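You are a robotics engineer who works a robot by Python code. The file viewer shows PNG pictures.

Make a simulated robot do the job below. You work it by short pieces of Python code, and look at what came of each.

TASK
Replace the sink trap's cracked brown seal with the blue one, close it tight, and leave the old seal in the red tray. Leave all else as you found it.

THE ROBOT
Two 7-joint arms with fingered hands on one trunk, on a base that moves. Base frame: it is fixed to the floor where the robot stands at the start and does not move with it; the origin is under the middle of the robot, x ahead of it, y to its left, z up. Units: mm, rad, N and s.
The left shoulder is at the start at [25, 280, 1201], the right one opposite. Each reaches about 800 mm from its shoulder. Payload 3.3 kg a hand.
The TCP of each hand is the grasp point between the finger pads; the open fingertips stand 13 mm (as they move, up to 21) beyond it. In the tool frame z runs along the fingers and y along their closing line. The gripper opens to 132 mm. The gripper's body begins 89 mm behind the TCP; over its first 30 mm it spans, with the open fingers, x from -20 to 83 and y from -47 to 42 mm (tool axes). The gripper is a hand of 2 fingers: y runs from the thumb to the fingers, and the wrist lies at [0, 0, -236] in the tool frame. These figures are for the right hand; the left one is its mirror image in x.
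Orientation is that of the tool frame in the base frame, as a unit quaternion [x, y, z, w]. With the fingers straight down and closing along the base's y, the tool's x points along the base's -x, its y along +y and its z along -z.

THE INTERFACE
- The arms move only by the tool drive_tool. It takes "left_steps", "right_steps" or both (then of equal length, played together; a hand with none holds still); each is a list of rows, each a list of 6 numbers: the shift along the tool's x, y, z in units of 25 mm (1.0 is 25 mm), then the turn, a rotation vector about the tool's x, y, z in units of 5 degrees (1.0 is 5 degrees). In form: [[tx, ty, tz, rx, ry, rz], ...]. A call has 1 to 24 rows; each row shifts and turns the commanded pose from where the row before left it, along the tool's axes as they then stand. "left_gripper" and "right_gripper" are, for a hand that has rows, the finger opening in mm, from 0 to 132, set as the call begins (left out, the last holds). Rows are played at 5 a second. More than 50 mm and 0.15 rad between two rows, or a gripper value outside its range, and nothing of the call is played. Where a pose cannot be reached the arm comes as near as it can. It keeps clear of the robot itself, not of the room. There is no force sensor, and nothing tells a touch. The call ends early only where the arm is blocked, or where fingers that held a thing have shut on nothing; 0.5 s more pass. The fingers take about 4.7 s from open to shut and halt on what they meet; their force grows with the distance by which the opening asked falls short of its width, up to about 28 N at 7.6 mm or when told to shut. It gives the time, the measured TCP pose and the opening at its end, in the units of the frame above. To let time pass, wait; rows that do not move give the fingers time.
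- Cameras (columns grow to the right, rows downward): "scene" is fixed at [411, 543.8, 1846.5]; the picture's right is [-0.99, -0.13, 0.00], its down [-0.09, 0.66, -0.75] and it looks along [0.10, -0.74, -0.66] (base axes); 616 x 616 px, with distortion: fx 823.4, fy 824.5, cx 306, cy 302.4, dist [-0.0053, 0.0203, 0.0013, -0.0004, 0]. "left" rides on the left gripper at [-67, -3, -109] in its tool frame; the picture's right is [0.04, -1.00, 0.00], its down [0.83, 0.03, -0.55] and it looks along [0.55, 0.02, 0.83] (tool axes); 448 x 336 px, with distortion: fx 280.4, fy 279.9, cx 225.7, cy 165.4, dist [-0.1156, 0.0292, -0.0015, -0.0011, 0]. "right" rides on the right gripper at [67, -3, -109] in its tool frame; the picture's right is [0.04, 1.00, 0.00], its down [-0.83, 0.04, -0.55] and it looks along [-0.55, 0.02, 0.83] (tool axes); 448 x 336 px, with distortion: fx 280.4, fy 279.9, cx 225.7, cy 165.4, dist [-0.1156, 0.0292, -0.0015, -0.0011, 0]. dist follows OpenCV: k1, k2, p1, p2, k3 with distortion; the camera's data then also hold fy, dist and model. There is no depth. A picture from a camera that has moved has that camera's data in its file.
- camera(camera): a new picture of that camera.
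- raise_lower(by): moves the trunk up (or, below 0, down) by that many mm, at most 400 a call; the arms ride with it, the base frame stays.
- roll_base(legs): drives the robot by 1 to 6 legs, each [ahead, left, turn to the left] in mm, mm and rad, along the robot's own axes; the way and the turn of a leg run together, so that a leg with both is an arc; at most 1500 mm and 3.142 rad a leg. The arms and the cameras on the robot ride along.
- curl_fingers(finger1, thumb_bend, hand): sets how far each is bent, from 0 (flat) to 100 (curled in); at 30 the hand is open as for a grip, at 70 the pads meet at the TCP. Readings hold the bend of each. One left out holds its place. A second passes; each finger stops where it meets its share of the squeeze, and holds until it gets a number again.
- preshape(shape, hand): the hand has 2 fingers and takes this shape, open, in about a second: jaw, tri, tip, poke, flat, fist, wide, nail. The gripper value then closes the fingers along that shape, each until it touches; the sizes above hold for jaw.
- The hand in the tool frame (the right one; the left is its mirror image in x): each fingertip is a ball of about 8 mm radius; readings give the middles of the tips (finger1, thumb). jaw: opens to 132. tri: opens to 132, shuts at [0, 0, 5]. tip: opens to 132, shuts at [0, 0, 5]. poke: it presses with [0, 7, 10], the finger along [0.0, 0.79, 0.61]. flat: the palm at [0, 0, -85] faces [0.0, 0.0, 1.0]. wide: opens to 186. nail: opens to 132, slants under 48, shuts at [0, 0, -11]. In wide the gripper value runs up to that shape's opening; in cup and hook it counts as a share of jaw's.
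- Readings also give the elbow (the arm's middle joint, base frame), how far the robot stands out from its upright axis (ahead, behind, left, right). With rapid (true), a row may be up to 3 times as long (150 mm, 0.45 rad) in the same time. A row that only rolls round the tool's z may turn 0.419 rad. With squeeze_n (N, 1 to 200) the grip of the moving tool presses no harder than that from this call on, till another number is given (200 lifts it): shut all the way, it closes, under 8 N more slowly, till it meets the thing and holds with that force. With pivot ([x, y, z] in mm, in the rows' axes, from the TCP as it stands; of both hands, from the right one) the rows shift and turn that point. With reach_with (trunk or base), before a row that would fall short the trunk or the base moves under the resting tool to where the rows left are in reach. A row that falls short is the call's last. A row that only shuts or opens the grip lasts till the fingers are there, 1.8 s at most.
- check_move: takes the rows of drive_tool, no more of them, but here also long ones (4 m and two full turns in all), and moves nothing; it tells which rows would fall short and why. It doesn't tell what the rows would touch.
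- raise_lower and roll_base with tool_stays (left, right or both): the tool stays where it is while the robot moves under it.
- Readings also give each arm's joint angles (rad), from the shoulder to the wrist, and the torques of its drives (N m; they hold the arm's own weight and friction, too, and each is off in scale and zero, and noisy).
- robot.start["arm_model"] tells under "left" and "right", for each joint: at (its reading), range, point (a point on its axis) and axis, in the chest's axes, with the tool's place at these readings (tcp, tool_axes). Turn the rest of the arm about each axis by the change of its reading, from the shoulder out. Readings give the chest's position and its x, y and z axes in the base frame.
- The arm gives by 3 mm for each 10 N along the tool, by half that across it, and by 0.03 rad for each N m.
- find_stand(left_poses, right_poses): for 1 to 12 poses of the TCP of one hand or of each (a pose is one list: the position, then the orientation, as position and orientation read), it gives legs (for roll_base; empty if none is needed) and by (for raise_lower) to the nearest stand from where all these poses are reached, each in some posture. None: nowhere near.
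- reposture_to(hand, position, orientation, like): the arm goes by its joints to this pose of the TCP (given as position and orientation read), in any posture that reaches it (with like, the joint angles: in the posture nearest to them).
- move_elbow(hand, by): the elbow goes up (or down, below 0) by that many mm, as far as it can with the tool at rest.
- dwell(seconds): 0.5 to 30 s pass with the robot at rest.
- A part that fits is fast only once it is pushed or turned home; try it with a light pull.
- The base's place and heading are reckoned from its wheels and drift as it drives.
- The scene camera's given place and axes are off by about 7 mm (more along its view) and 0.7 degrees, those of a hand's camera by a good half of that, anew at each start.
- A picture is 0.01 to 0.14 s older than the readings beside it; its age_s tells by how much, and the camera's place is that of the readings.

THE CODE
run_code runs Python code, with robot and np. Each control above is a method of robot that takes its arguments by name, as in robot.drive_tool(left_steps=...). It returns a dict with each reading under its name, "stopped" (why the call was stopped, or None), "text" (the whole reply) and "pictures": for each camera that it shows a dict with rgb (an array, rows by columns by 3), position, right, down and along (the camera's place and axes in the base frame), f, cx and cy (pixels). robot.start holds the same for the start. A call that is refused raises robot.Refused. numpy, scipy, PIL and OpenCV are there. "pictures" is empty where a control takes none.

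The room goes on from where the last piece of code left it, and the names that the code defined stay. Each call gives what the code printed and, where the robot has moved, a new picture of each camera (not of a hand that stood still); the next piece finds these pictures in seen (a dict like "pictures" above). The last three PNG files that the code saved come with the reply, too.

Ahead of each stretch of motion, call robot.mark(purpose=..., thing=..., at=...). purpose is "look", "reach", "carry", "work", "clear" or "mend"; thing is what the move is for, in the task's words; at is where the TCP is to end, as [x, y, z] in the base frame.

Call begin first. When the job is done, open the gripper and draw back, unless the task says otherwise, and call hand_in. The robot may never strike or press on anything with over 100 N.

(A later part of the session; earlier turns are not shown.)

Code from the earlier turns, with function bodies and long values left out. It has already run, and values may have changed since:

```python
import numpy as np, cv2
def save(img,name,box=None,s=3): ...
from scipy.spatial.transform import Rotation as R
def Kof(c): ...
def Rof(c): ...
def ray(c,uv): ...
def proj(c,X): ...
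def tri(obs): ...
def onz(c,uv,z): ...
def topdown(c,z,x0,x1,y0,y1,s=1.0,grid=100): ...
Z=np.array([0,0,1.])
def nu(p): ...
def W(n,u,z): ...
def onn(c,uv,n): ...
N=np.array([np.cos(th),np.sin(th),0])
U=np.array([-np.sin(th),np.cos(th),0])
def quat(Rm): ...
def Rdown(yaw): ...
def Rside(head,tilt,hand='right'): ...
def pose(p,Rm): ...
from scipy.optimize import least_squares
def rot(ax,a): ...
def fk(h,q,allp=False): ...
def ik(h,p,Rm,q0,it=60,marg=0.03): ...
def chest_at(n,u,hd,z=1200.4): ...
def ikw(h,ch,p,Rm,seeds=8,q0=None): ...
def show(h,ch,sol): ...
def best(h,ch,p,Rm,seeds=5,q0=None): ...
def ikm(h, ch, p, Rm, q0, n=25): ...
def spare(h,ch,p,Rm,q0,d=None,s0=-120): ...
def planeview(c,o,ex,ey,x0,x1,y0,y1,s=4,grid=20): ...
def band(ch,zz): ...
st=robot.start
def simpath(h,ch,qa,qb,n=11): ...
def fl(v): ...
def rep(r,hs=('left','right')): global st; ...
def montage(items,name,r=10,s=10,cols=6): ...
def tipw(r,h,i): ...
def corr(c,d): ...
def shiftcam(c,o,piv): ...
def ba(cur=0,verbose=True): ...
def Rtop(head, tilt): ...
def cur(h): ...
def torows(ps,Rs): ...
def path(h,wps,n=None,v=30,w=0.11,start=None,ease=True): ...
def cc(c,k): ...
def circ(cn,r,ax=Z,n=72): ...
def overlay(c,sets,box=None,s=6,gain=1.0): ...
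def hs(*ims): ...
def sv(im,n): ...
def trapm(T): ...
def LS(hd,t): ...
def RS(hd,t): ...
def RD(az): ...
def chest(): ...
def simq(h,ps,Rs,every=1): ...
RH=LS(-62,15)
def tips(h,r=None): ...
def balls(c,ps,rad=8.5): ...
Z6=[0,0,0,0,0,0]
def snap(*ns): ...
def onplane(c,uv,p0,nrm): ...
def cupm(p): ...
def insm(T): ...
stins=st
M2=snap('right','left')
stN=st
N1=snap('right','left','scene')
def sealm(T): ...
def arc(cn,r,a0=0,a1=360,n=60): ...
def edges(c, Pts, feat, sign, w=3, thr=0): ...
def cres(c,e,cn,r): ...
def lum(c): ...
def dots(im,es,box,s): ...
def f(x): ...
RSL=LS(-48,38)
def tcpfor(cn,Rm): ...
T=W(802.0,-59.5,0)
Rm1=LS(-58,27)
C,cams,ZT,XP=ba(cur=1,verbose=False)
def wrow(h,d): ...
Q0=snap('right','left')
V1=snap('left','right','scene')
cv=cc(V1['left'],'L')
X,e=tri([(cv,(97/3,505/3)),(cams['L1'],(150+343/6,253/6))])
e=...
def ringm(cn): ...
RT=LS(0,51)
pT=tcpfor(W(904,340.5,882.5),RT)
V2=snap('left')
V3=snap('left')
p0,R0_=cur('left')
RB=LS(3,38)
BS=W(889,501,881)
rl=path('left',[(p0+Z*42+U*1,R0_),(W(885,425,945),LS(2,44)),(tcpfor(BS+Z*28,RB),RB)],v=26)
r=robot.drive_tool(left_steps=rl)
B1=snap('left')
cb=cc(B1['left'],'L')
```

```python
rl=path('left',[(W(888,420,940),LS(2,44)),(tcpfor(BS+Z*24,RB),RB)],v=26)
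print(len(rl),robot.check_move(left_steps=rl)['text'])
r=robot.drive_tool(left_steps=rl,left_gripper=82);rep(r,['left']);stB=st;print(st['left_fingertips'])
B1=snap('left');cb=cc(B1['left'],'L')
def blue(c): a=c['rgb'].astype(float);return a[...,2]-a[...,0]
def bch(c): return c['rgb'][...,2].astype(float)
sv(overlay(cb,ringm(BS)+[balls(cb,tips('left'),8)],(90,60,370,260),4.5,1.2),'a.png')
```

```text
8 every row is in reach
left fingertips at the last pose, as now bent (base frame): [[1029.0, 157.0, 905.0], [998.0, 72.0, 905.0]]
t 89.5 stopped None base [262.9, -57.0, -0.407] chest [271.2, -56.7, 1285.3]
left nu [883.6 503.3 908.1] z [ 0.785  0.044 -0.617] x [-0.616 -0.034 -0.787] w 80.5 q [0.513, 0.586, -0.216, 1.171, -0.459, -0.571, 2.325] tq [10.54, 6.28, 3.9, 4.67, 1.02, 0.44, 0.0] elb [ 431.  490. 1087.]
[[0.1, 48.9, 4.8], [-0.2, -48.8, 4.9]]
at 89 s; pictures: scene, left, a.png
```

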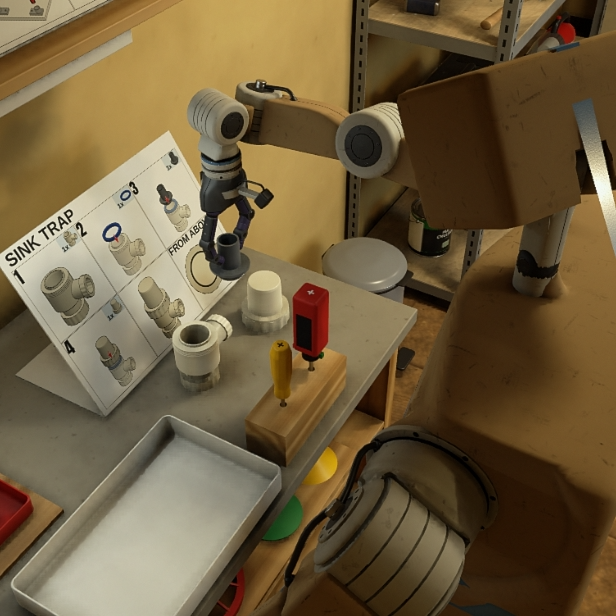

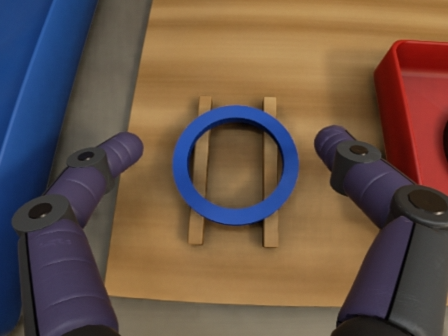

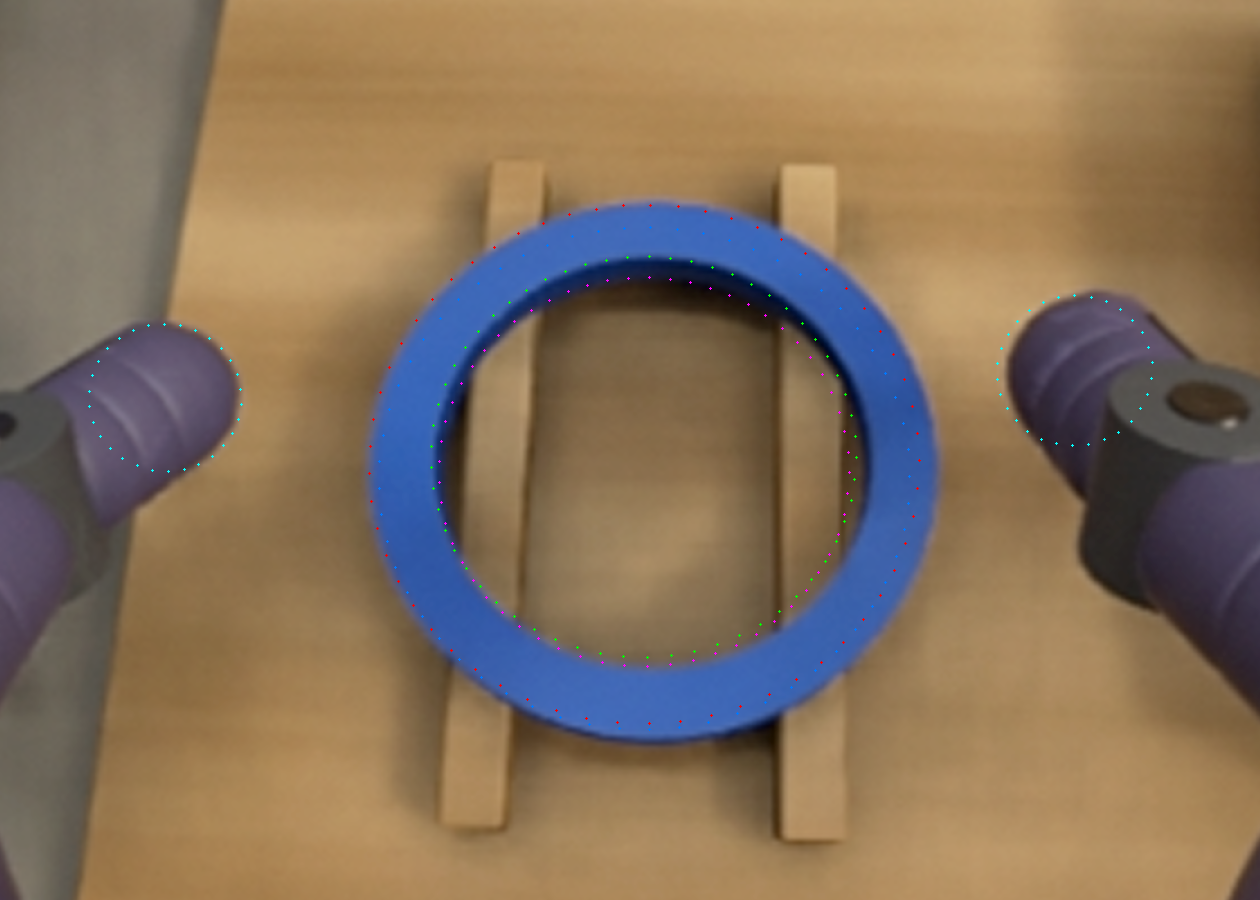

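```python
for nm,a,b in [('r far left',(397/7,105+67/7),(90+782/4.5,60+165/4.5)),('r far right',(456/7,105+66/7),(90+835/4.5,60+166/4.5)),('l far right',(150/7,105+84/7),(90+542/4.5,60+160/4.5)),('l near right',(88/7,105+852/7),(90+503/4.5,60+828/4.5))]:
    Xs,e=tri([(cv,a),(cb,b)]);print(nm,nu(Xs),e)
B0=W(888,500,883)
def red(c): return c['rgb'][...,0].astype(float)
def Y(c): return c['rgb'].astype(float)@np.array([.299,.587,.114])
E_=[('o',cb,edges(cb,arc(B0,35,-130,130),blue(cb),-1,4,5)),('i',cb,edges(cb,arc(B0,26.5,0,360),bch(cb),1,4,5)),
    ('o',cv,edges(cv,arc(B0,35,-100,60),bch(cv),-1,4,5)),('i',cv,edges(cv,arc(B0,26.5,0,360),bch(cv),1,4,5))]
def f(x): return np.concatenate([cres(c,e,W(*x[:3]),x[3] if k=='o' else x[4]) for k,c,e in E_])
s=least_squares(f,[888,500,883,35,26.5],loss='soft_l1',f_scale=0.4,diff_step=1e-4);print(s.x,np.std(s.fun))
print([nu(t) for t in tips('left')])
box=(160,90,310,240);sv(dots(overlay(cb,[],box,6),[e for k,c,e in E_ if c is cb],box,6),'a.png')
print('blue tray rim',nu(onz(cb,(70,0),905)),nu(onz(cb,(0,160),905)))
```

```text
r far left [932.314 483.318 878.537] [0.8, 0.8]
r far right [932.178 475.993 878.578] [0.6, 0.6]
l far right [932.806 516.512 877.193] [0.4, 0.4]
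l near right [843.129 515.865 878.46 ] [0.9, 0.9]
[887.389 499.805 884.622  34.57   26.36 ] 1.0686309629549484
[array([884.605, 552.291, 905.093]), array([890.277, 454.755, 905.198])]
blue tray rim [987.182 608.971 905.   ] [876.674 620.709 905.   ]
at 89 s; pictures: a.png
```

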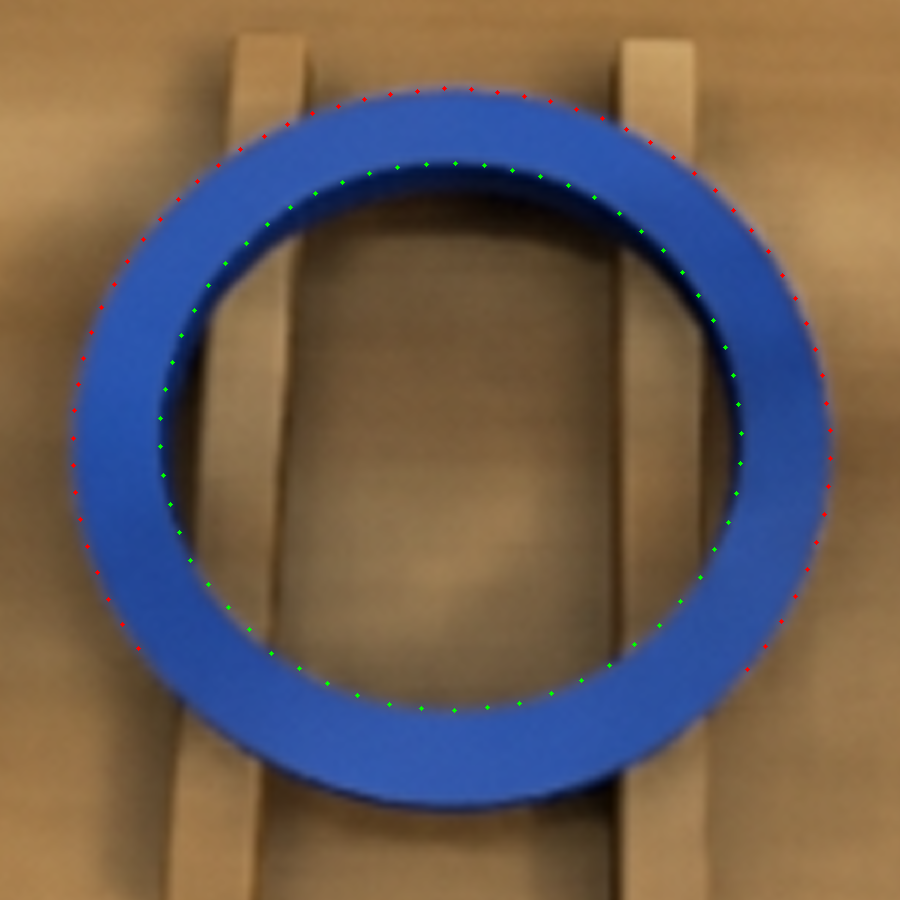

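```python
BS=W(887.4,499.8,884.6)
mid=np.mean(tips('left'),0);d=W(887.4,502,882.7)-mid;print(nu(d))
rl=[wrow('left',d*k) for k in (0.25,0.4,0.25,0.1)]
r=robot.drive_tool(left_steps=rl);rep(r,['left']);print([nu(t) for t in tips('left')])
B2=snap('left')
def fitring(c,cn,w=4):
    for it in range(2):
        E_=[(34.57,edges(c,np.vstack([arc(cn,34.57,az-60,az+60,30)]),blue(c),-1,w,5)),(26.36,edges(c,arc(cn,26.36,0,360),bch(c),1,w,5))]
        s=least_squares(lambda x:np.concatenate([cres(c,e,W(*x),r) for r,e in E_]),nu(cn),loss='soft_l1',f_scale=0.4,diff_step=1e-4);cn=W(*s.x)
    return cn,np.std(s.fun)
az=0;cn,e=fitring(cc(B2['left'],'L'),BS);print(nu(cn),e,'tips below top by',cn[2]-np.mean(tips('left'),0)[2])
```

```text
[ -0.041  -1.523 -22.445]
t 90.8 stopped None base [262.9, -57.0, -0.407] chest [271.2, -56.8, 1285.3]
left nu [884.3 500.1 885.2] z [ 0.785  0.047 -0.618] x [-0.617 -0.035 -0.787] w 80.5 q [0.513, 0.557, -0.243, 1.094, -0.396, -0.511, 2.274] tq [10.97, 7.04, 3.79, 4.53, 0.87, 0.53, 0.01] elb [ 435.  480. 1079.]
[array([885.173, 549.116, 882.237]), array([891.102, 451.595, 882.252])]
[887.22  499.287 883.367] 0.20102850921543747 tips below top by 1.1220476489482962
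at 91 s; pictures: scene, left
```

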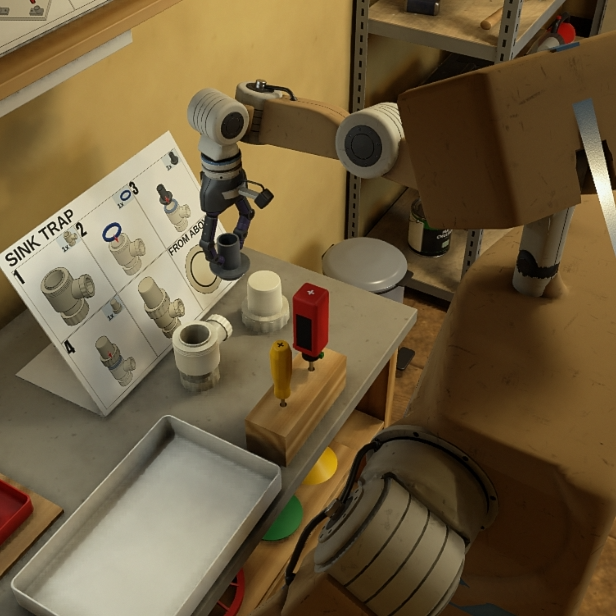

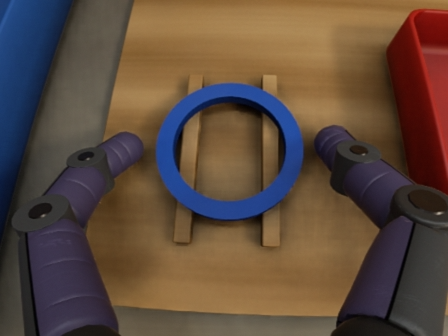

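```python
r=robot.drive_tool(left_steps=[Z6],left_gripper=0,squeeze_n=8);rep(r,['left']);print(st['left_fingertips'])
B3=snap('left');cn,e=fitring(cc(B3['left'],'L'),cn);p,Rm=cur('left');print(nu(cn),e,Rm.T@(cn-p));inh=Rm.T@(cn-p)
robot.mark(purpose='carry',thing='blue seal',at=fl(tcpfor(T+Z*961,RSL)))
r=robot.drive_tool(left_steps=[wrow('left',Z*d) for d in (5,12,15)]);rep(r,['left'])
B4=snap('left','right','scene');p,Rm=cur('left');cn,e=fitring(cc(B4['left'],'L'),p+Rm@inh);print(nu(cn),e,Rm.T@(cn-p));inh=Rm.T@(cn-p)
cr=dict(cams['RN']);cr['rgb']=B4['right']['rgb']
def bodym(T): return [arc(T+Z*959.9,23.4),arc(T+Z*959.9,25.7),arc(T+Z*955.8,35.6)]
sv(hs(overlay(cr,bodym(T),(310,0,448,150),5,1.0),overlay(cc(B4['scene'],'S'),bodym(T),(160,305,240,395),8,1.0)),'a.png')
```

```text
t 92.2 stopped None base [262.9, -57.0, -0.407] chest [271.2, -56.8, 1285.3]
left nu [884.2 500.3 885.2] z [ 0.785  0.044 -0.617] x [-0.616 -0.034 -0.787] w 63.3 q [0.513, 0.557, -0.243, 1.094, -0.396, -0.511, 2.274] tq [11.07, 6.49, 3.83, 4.69, 0.9, 0.57, 0.01] elb [ 435.  480. 1079.]
[[-0.3, 39.4, 5.0], [0.2, -40.4, 5.1]]
[887.151 499.844 883.512] 0.20880046407565947 [-0.463 -0.581  3.323]
t 93.3 stopped None base [262.9, -57.0, -0.407] chest [271.2, -56.8, 1285.3]
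left nu [883.9 499.9 916.9] z [ 0.785  0.047 -0.618] x [-0.617 -0.035 -0.787] w 63.3 q [0.515, 0.581, -0.194, 1.203, -0.48, -0.607, 2.328] tq [11.28, 7.28, 4.15, 4.76, 0.83, 0.49, 0.04] elb [ 429.  486. 1086.]
[888.231 500.359 916.628] 0.33092652044320736 [-2.45   0.187  3.563]
at 93 s; pictures: scene, left, a.png
```

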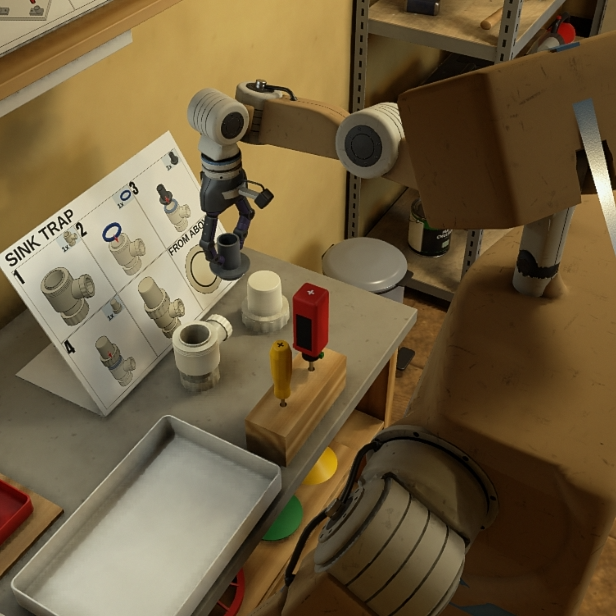

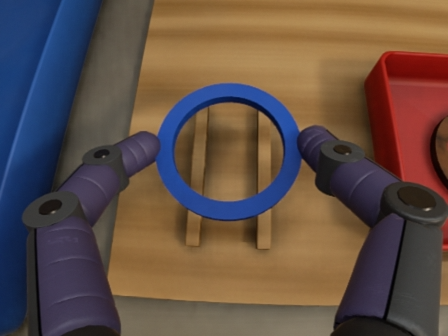

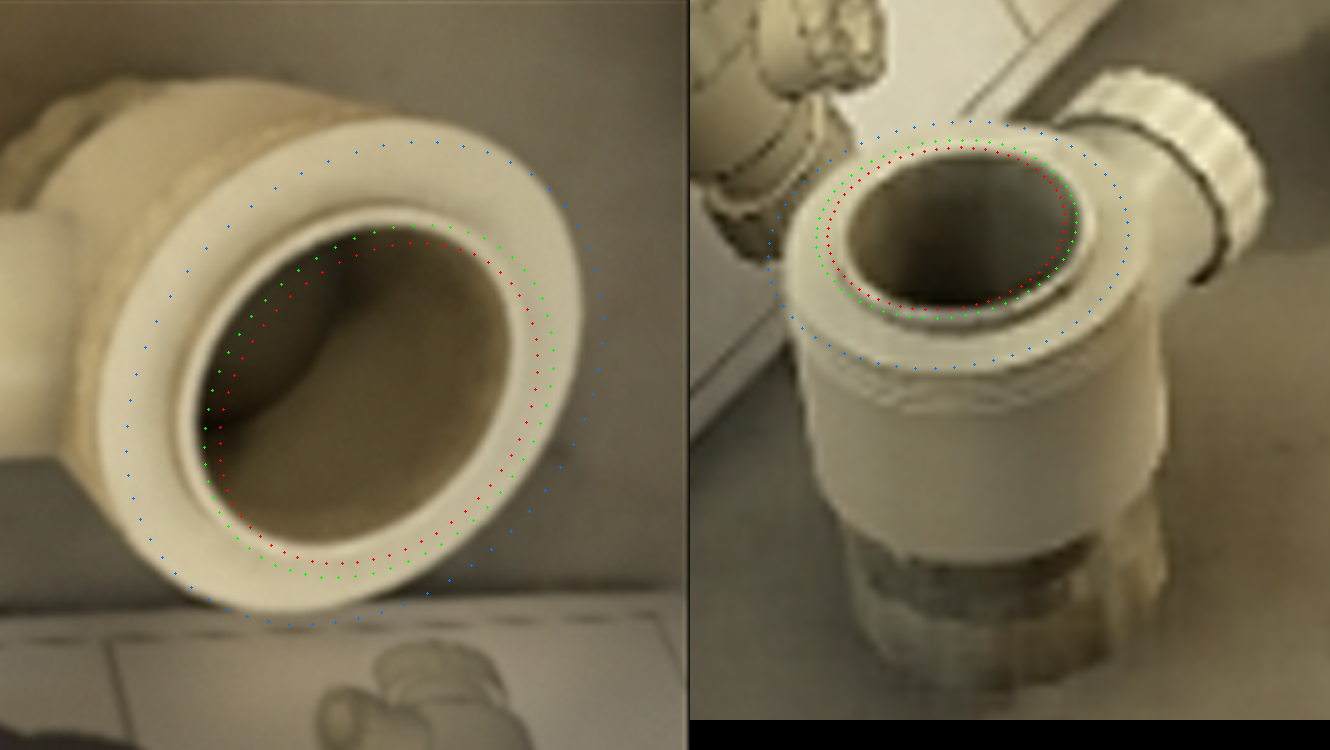

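```python
def fitmouth(c,T0,a0=0,a1=360,z=959.9,w0=6):
    Tn=T0.copy()
    for w in (w0,3,2):
        e=edges(c,arc(Tn+Z*z,23.4,a0,a1,70),lum(c),1,w,3)
        s=least_squares(lambda x:cres(c,e,W(x[0],x[1],z),x[2]),np.r_[nu(Tn)[:2],23.4],loss='soft_l1',f_scale=0.3,diff_step=1e-4);Tn=W(s.x[0],s.x[1],0)
    return Tn,s.x[2],np.median(np.abs(s.fun)),len(e)
o=fitmouth(cams['RN'],T,w0=2.5);print('before',nu(o[0]),o[1:])
o=fitmouth(cr,T-3*N-3*U);print('now',nu(o[0]),o[1:]);T2=o[0]
o=fitmouth(cc(B4['right'],'R'),T2);print('now own pose',nu(o[0]),o[1:]);T2=(T2+o[0])/2
pA=T2+Z*(961.8+14)-RSL@inh
rl=path('left',[(W(865,400,965),LS(-6,38)),(W(815,130,1000),LS(-31,38)),(pA+Z*16+U*25,LS(-46,38)),(pA,RSL)],v=38)
print(len(rl),robot.check_move(left_steps=rl)['text']);print(np.array([nu(p) for p in path.last[0]]).round()[-6:])
r=robot.drive_tool(left_steps=rl);rep(r,['left'])
C1=snap('left','right');az=-48
p,Rm=cur('left');cl=cc(C1['left'],'L');cn,e=fitring(cl,p+Rm@inh);print('ring',nu(cn),e,Rm.T@(cn-p))
c2=cc(C1['right'],'R')
sv(hs(overlay(cl,ringm(cn)[:2]+bodym(T2),(140,70,320,240),4,1.3),overlay(c2,ringm(cn)[:2]+bodym(T2),(310,0,448,150),4.5,1.3)),'a.png')
```

```text
before [801.672 -59.574   0.   ] (np.float64(23.03191919044367), np.float64(0.07784670385456337), 70)
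now [799.275 -64.065   0.   ] (np.float64(22.95579555978634), np.float64(0.06940014993644511), 70)
now own pose [800.037 -62.994   0.   ] (np.float64(22.947500469605682), np.float64(0.0668718492180363), 70)
17 every row is in reach
left fingertips at the last pose, as now bent (base frame): [[746.0, -356.0, 975.0], [670.0, -382.0, 975.0]]
[[ 809.   87. 1000.]
 [ 803.   49.  998.]
 [ 799.   11.  996.]
 [ 797.  -25.  993.]
 [ 797.  -50.  985.]
 [ 797.  -60.  976.]]
t 97.8 stopped None base [262.9, -57.0, -0.407] chest [269.5, -59.9, 1285.3]
left nu [793.8 -60.3 976.7] z [ 0.523 -0.592 -0.613] x [-0.406  0.459 -0.79 ] w 63.2 q [0.782, -0.098, -0.782, 1.234, -0.59, -0.78, 2.288] tq [12.31, -3.97, 3.63, 4.68, 0.76, 0.64, 0.0] elb [ 499.  283. 1091.]
ring [796.485 -62.169 974.031] 0.7893082968476696 [0.17  0.816 4.133]
at 98 s; pictures: scene, left, a.png
```

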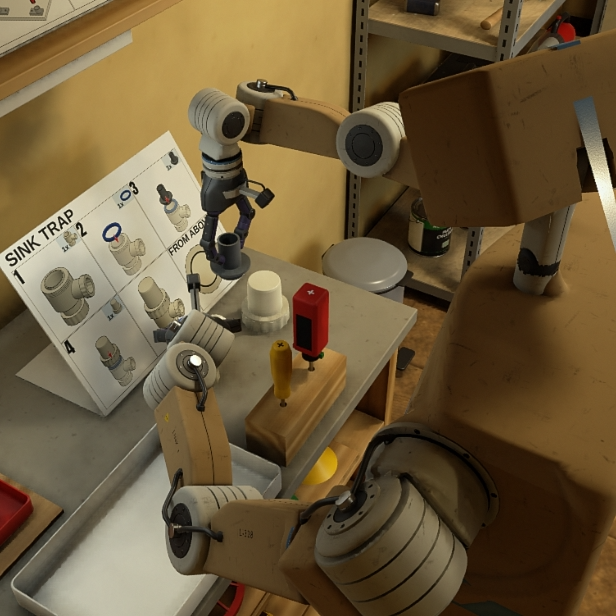

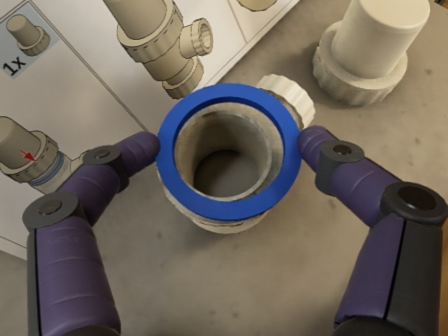

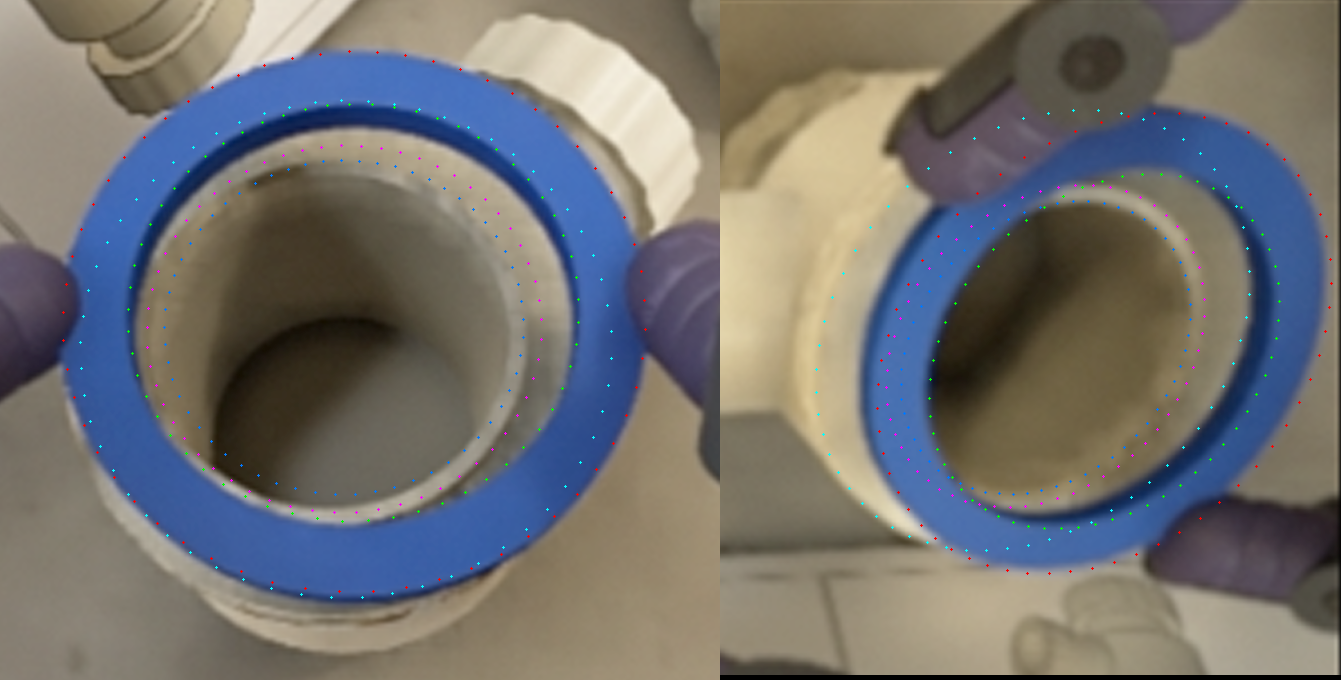

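```python
def mv(c,d): c2=dict(c);c2['position']=np.array(c['position'])+W(*d);return c2
def jointfit(cl,cr,T2,cn,name='a.png',w0=4):
    x=np.r_[nu(cn-T2),np.zeros(6),23.1,26.36]
    for w in (w0,2.5,1.5):
        a,b=mv(cl,x[3:6]),mv(cr,x[6:9]);rc=T2+W(*x[:3]);M=T2+Z*959.9
        E_=[('ri',0,edges(a,arc(rc,26.36,az-80,az+80,40),bch(a),1,w,6)),('ri',0,edges(a,arc(rc,26.36,az+125,az+235,30),Y(a),-1,w,4)),
            ('m',0,edges(a,arc(M,23.1,az+150,az+275,40),Y(a),1,w,4)),('m',0,edges(a,arc(M,23.1,az-80,az+5,25),Y(a),1,w,4)),
            ('ri',1,edges(b,arc(rc,26.36,0,130,30),bch(b),1,w,5)),('ri',1,edges(b,arc(rc,26.36,-145,-40,30),bch(b),1,w,5)),
            ('m',1,edges(b,arc(M,23.1,80,185,40),Y(b),1,w,3)),('m',1,edges(b,arc(M,23.1,5,70,20),Y(b),1,w,3))]
        def f(x):
            cs=[mv(cl,x[3:6]),mv(cr,x[6:9])];rc=T2+W(*x[:3])
            return np.concatenate([cres(cs[i],e,rc if k=='ri' else M,x[10] if k=='ri' else x[9])/0.5 for k,i,e in E_ if len(e)]+[x[3:9]/1.2,[(x[9]-23.1)/0.15,(x[10]-26.36)/0.15]])
        s=least_squares(lambda y:f(y-100),x+100,loss='soft_l1',f_scale=0.7,diff_step=3e-4);x=s.x-100
    a,b=mv(cl,x[3:6]),mv(cr,x[6:9]);rc=T2+W(*x[:3]);b1=(140,70,320,240);b2=(310,0,448,150)
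    sv(hs(dots(overlay(a,ringm(rc)[:2]+bodym(T2),b1,4,1.3),[e for k,i,e in E_ if i==0],b1,4),dots(overlay(b,ringm(rc)[:2]+bodym(T2),b2,4.5,1.3),[e for k,i,e in E_ if i==1],b2,4.5)),name)
    print('ring rel',x[:3],'cams',x[3:9],'radii',x[9:],'med res',np.median(np.abs(s.fun))*0.5,[len(e) for k,i,e in E_]);return x
x=jointfit(cl,c2,T2,cn)
```

```text
ring rel [ -3.82   -0.672 975.256] cams [ 0.046 -2.845 -0.714 -0.006 -1.014  1.092] radii [23.139 26.191] med res 0.08853516961411141 [40, 21, 40, 25, 30, 30, 37, 7]
at 98 s; pictures: a.png
```

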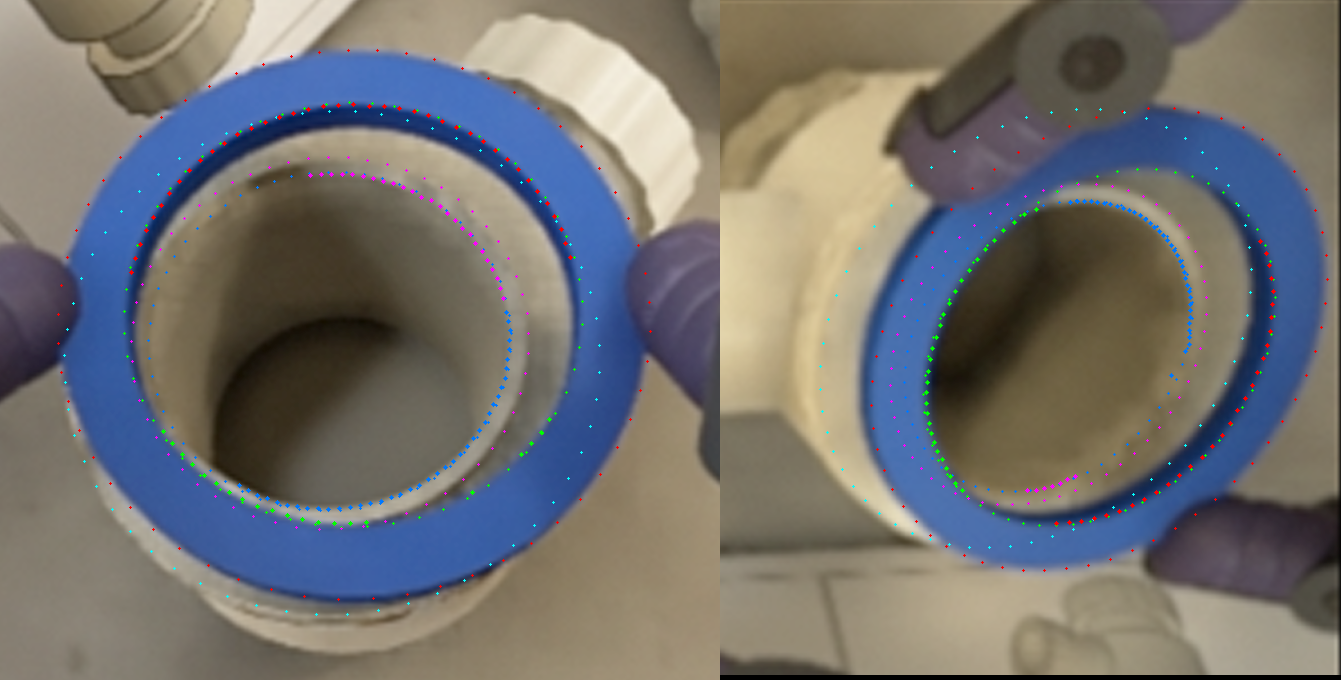

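```python
d=W(-x[0],-x[1],-7.8)
r=robot.drive_tool(left_steps=[wrow('left',d*k) for k in (0.45,0.4,0.15)]);rep(r,['left'])
C2=snap('left','right');cl=cc(C2['left'],'L');c2=cc(C2['right'],'R')
x=jointfit(mv(cl,[0,-1.5,0]),mv(c2,x[6:9]),T2,T2+Z*967.5)
```

```text
t 98.6 stopped None base [262.9, -57.0, -0.407] chest [269.6, -60.0, 1285.3]
left nu [796.2 -58.9 969.9] z [ 0.525 -0.59  -0.614] x [-0.407  0.459 -0.79 ] w 63.2 q [0.784, -0.099, -0.789, 1.203, -0.569, -0.754, 2.269] tq [12.43, -3.98, 3.05, 4.79, 0.93, 0.61, -0.05] elb [ 501.  282. 1095.]
ring rel [ -0.41   -0.373 968.963] cams [ 1.221 -0.572 -0.056 -0.054 -0.115  0.468] radii [23.183 26.22 ] med res 0.07946783136312247 [40, 25, 31, 25, 30, 24, 37, 3]
at 99 s; pictures: scene, left, a.png
```

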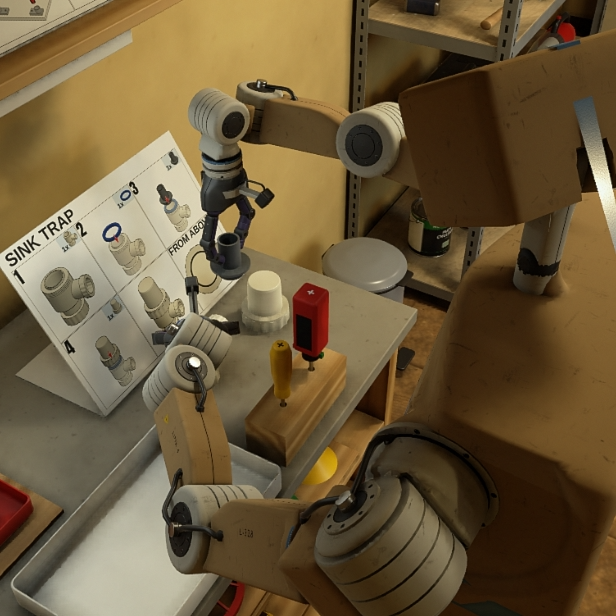

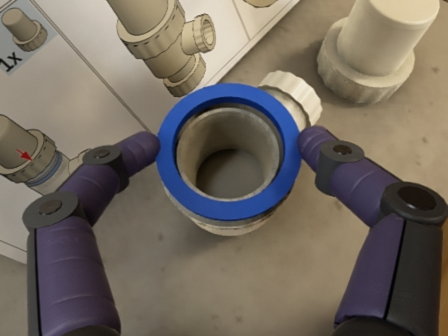

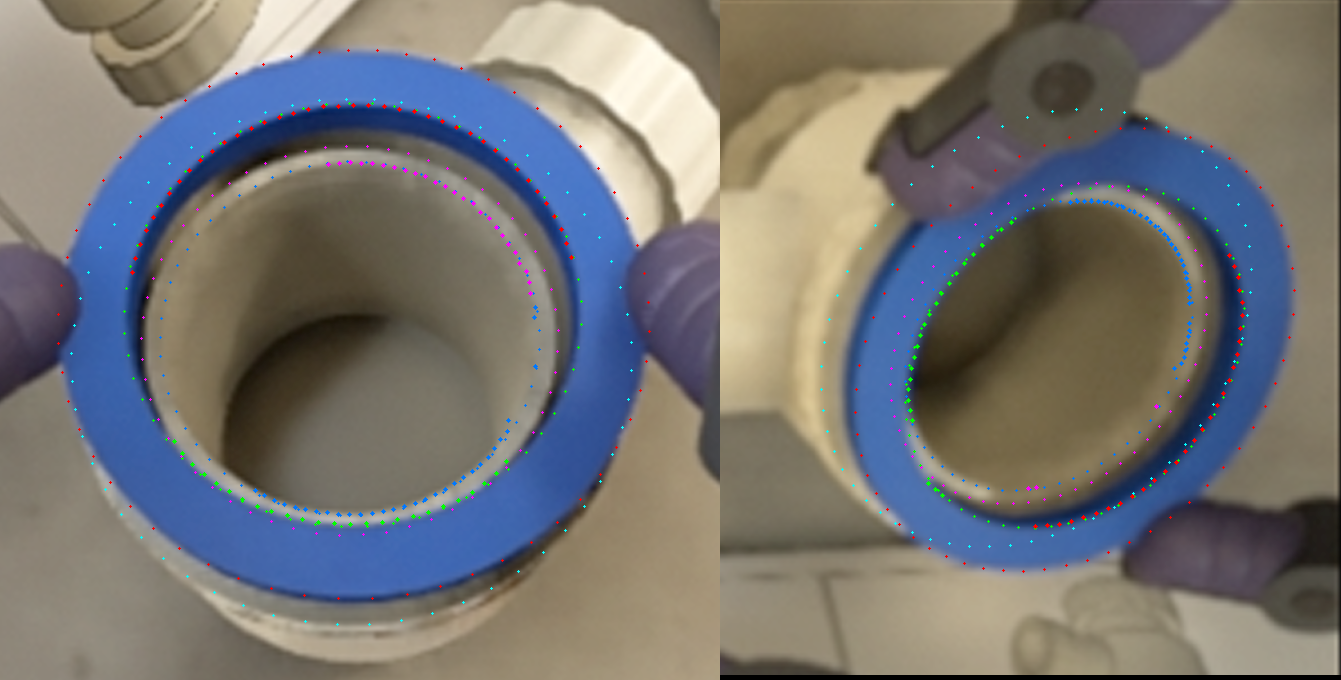

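```python
rl=[wrow('left',W(0.4,0.4,-2)),wrow('left',Z*-2.2),wrow('left',Z*-2),wrow('left',Z*-1.3)]
r=robot.drive_tool(left_steps=rl);rep(r,['left'])
C3=snap('left','right');cl=cc(C3['left'],'L');c2=cc(C3['right'],'R')
x=jointfit(mv(cl,[1,-2,0]),mv(c2,[0,-1.1,1.5]),T2,T2+Z*962,w0=3)
sv(np.vstack([hs(overlay(q['left'],[],(140,70,320,240),3.5,1.3),overlay(q['right'],[],(310,0,448,150),4,1.3)) for q in (Q0,C3)]),'b.png')
```

```text
t 99.5 stopped None base [262.9, -57.0, -0.407] chest [269.5, -60.0, 1285.3]
left nu [796.4 -60.  962.6] z [ 0.525 -0.592 -0.612] x [-0.404  0.459 -0.791] w 63.2 q [0.777, -0.098, -0.799, 1.185, -0.546, -0.735, 2.251] tq [11.34, -3.04, 2.97, 4.67, 0.63, 0.43, -0.02] elb [ 501.  283. 1095.]
ring rel [  0.168  -0.433 962.247] cams [-0.27  -0.112  2.05   0.318  1.162 -1.27 ] radii [23.34  26.349] med res 0.14383758660077256 [40, 30, 40, 25, 30, 15, 40, 20]
at 99 s; pictures: scene, left, a.png, b.png
```

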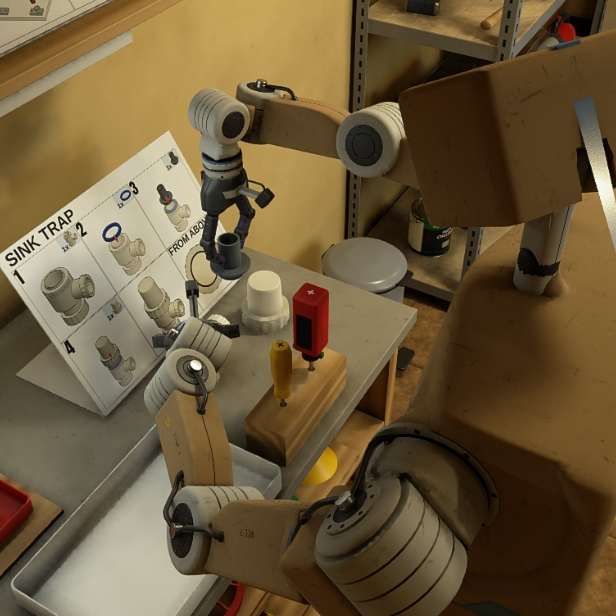

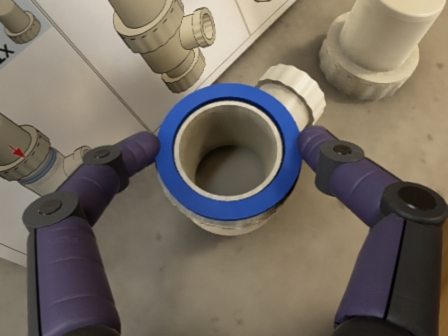

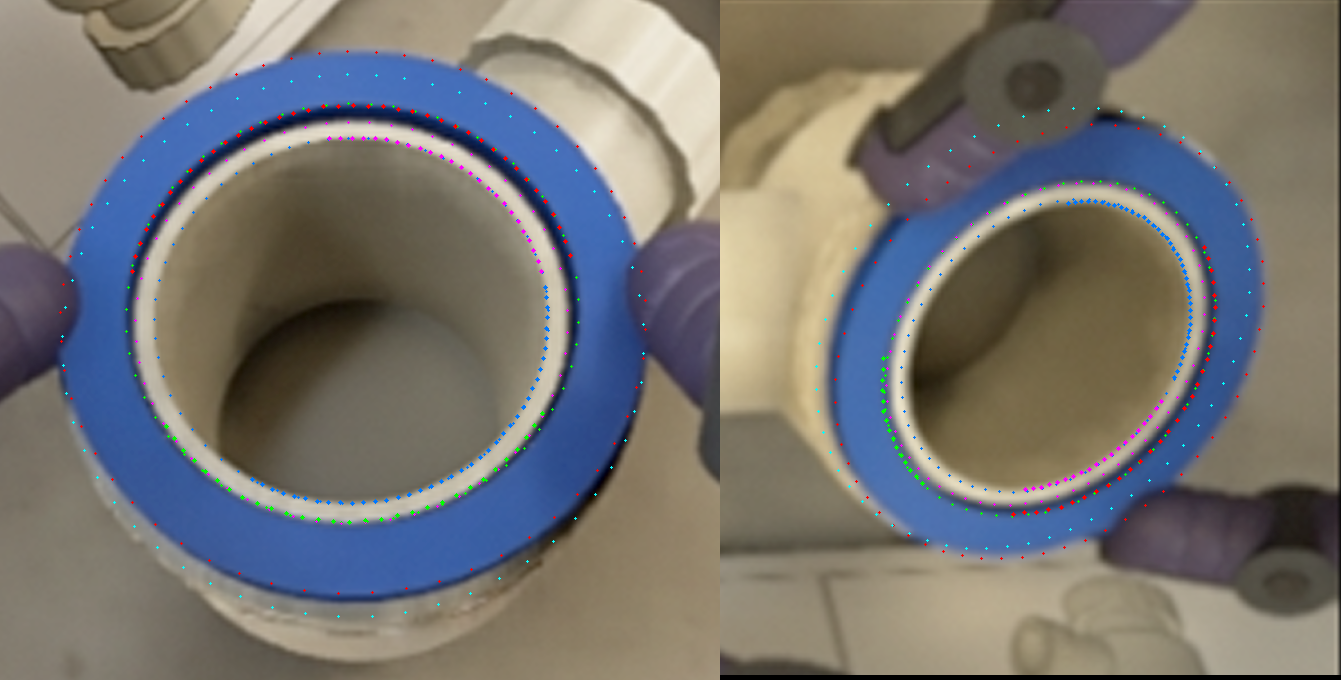

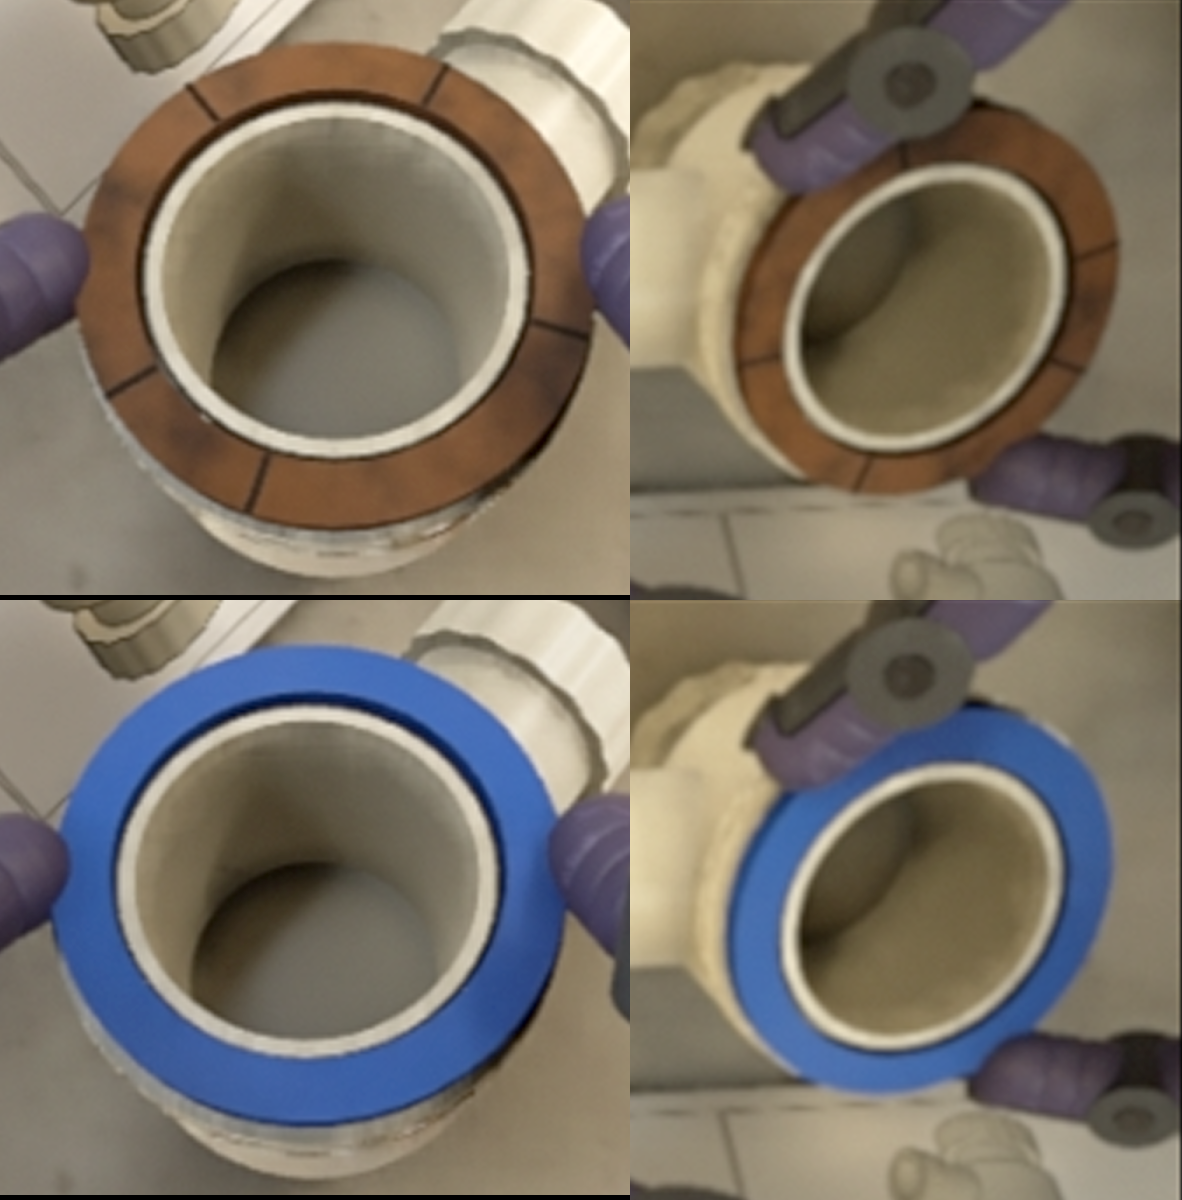

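```python
TL=W(799.2,-62.3,0)
pH=TL+Z*921+RH[:,2]*3
rl=[Z6]*3+path('left',[(tcpfor(TL+Z*948,Rm1),Rm1),(pH,RH)],n=8)
print(robot.check_move(left_steps=rl)['text'])
robot.mark(purpose='reach',thing='sink trap',at=fl(pH))
r=robot.drive_tool(left_steps=rl,left_gripper=88);rep(r,['left']);print(st['left_fingertips'])
D1=snap('left','right');cl=cc(D1['left'],'L')
o=fitmouth(cl,TL,w0=5);print(nu(o[0]),o[1:]);p,Rm=cur('left');print('in tool',Rm.T@(o[0]+Z*920-p))
o=fitmouth(cc(N1['left'],'L'),T,w0=3);print(nu(o[0]),o[1:],'earlier in tool',R.from_quat(stN['left_orientation']).as_matrix().T@(o[0]+Z*920-stN['left_position']))
sv(hs(overlay(N1['left'],[],None,1.5,1.2),overlay(D1['left'],[],None,1.5,1.2)),'a.png')
```

```text
every row is in reach
left fingertips at the last pose, as now bent (base frame): [[753.0, -373.0, 919.0], [674.0, -380.0, 919.0]]
t 103.7 stopped None base [262.9, -57.0, -0.407] chest [269.6, -59.9, 1285.3]
left nu [803.  -64.8 919.1] z [ 0.457 -0.849 -0.264] x [-0.127  0.232 -0.965] w 87.9 q [0.745, -0.093, -0.815, 0.695, -0.449, 0.164, 1.878] tq [12.11, -2.67, 2.87, 5.0, 0.58, 0.79, 0.0] elb [ 494.  285. 1086.]
[[0.1, 52.2, 4.9], [-0.6, -52.8, 4.9]]
[799.39  -62.173   0.   ] (np.float64(23.548100794897028), np.float64(0.17891432472823834), 70)
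in tool [ 0.195 -1.887 -4.11 ]
[801.467 -60.07    0.   ] (np.float64(23.563789139406325), np.float64(0.16576241049999146), 70) earlier in tool [ 1.141  1.217 -4.216]
at 104 s; pictures: scene, left, a.png
```

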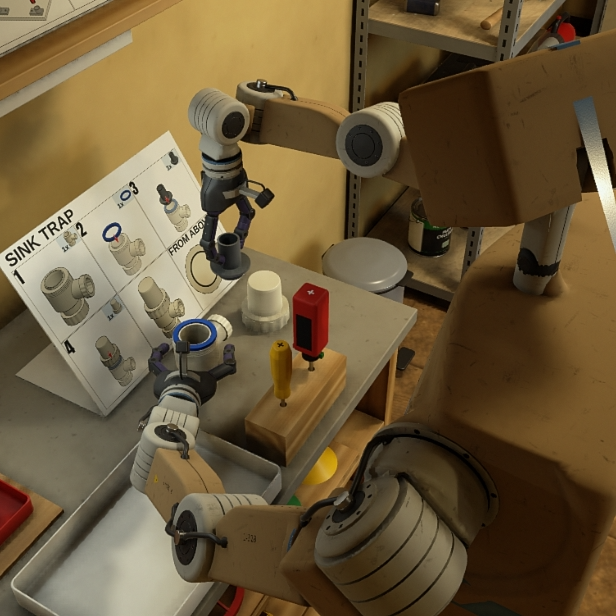

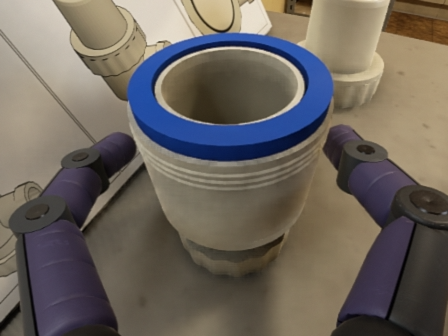

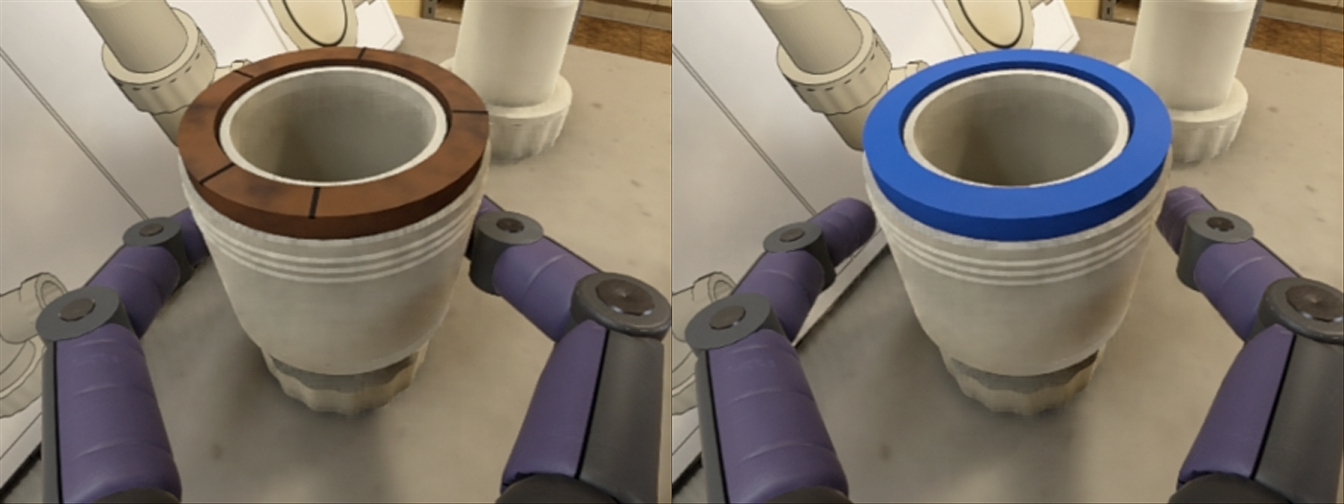

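```python
r=robot.drive_tool(left_steps=[[0,-0.06,0,0,0,0]]+[Z6]*6,left_gripper=0,squeeze_n=200);rep(r);print(st['left_fingertips'])
D2=snap('left','right','scene');cl=cc(D2['left'],'L')
o=fitmouth(cl,TL,w0=5);print('left',nu(o[0]),o[1:]);TL=o[0]
o=fitmouth(cc(D2['right'],'R'),T2,w0=2.5);print('right',nu(o[0]),o[1:]);TR=o[0]
o=fitmouth(cc(N1['right'],'R'),T,w0=2.5);print('right before',nu(o[0]),o[1:]);dT=TR-o[0]
pI=np.array(stins['right_position'])+dT;print(nu(pI))
rr=path('right',[(pI+Z*48-U*45,RD(180)),(pI+Z*24,RD(180))],n=8)
print(robot.check_move(right_steps=rr)['text']);print(np.array([nu(p) for p in path.last[0]]).round())
robot.mark(purpose='carry',thing="sink trap's insert",at=fl(pI))
r=robot.drive_tool(right_steps=rr);rep(r)
D3=snap('left','right','scene')
sv(np.vstack([hs(overlay(q['left'],[],(90,0,360,190),2.5,1.6),overlay(q['right'],[],(90,0,360,190),2.5,1.4)) for q in (M2,D3)]),'a.png')
```

```text
t 105.4 stopped None base [262.9, -57.0, -0.407] chest [269.5, -60.0, 1285.3]
left nu [800.1 -63.9 919.2] z [ 0.459 -0.849 -0.262] x [-0.126  0.23  -0.965] w 61.2 q [0.735, -0.087, -0.812, 0.714, -0.449, 0.155, 1.876] tq [12.66, -3.28, 3.12, 4.98, 0.74, 0.92, 0.01] elb [ 495.  284. 1081.]
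right nu [ 802.8 -175.3 1051.1] z [-0.005  0.003 -1.   ] x [-0.996  0.085  0.005] w 31.8 q [1.482, 0.003, 0.262, 0.175, -1.3, -1.838, -0.227] tq [15.91, 0.22, 1.25, 4.42, 0.01, 0.16, -0.03] elb [ 577. -238. 1285.]
[[0.2, 35.9, 3.6], [-0.1, -41.5, 4.1]]
left [796.218 -60.605   0.   ] (np.float64(23.107226352581424), np.float64(0.10546555636986098), 70)
right [799.173 -63.323   0.   ] (np.float64(23.899157878188365), np.float64(0.5431884662087574), 36)
right before [803.113 -59.031   0.   ] (np.float64(23.13799275120655), np.float64(0.07233178746658517), 70)
[797.586 -64.714 991.8  ]
every row is in reach
right fingertips at the last pose, as now bent (base frame): [[718.0, -350.0, 1011.0], [700.0, -390.0, 1012.0]]
[[ 803. -175. 1051.]
 [ 802. -166. 1051.]
 [ 800. -148. 1049.]
 [ 798. -131. 1045.]
 [ 798. -114. 1041.]
 [ 798.  -97. 1035.]
 [ 798.  -82. 1027.]
 [ 798.  -70. 1020.]
 [ 798.  -65. 1016.]]
t 108.2 stopped None base [262.9, -57.0, -0.407] chest [269.4, -58.1, 1285.4]
left nu [800.5 -65.1 920.1] z [ 0.459 -0.849 -0.262] x [-0.126  0.23  -0.965] w 61.5 q [0.735, -0.087, -0.812, 0.714, -0.449, 0.155, 1.876] tq [12.96, -3.26, 3.08, 5.08, 0.67, 1.09, 0.03] elb [ 495.  284. 1081.]
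right nu [ 799.7  -65.  1016.7] z [ 0.005  0.005 -1.   ] x [-1.     0.006 -0.005] w 31.8 q [1.375, -0.213, 0.084, 0.288, -1.021, -1.714, -0.363] tq [15.85, 0.12, 1.67, 4.54, -0.05, 0.0, -0.02] elb [ 569. -172. 1255.]
at 108 s; pictures: scene, right, left, a.png
```

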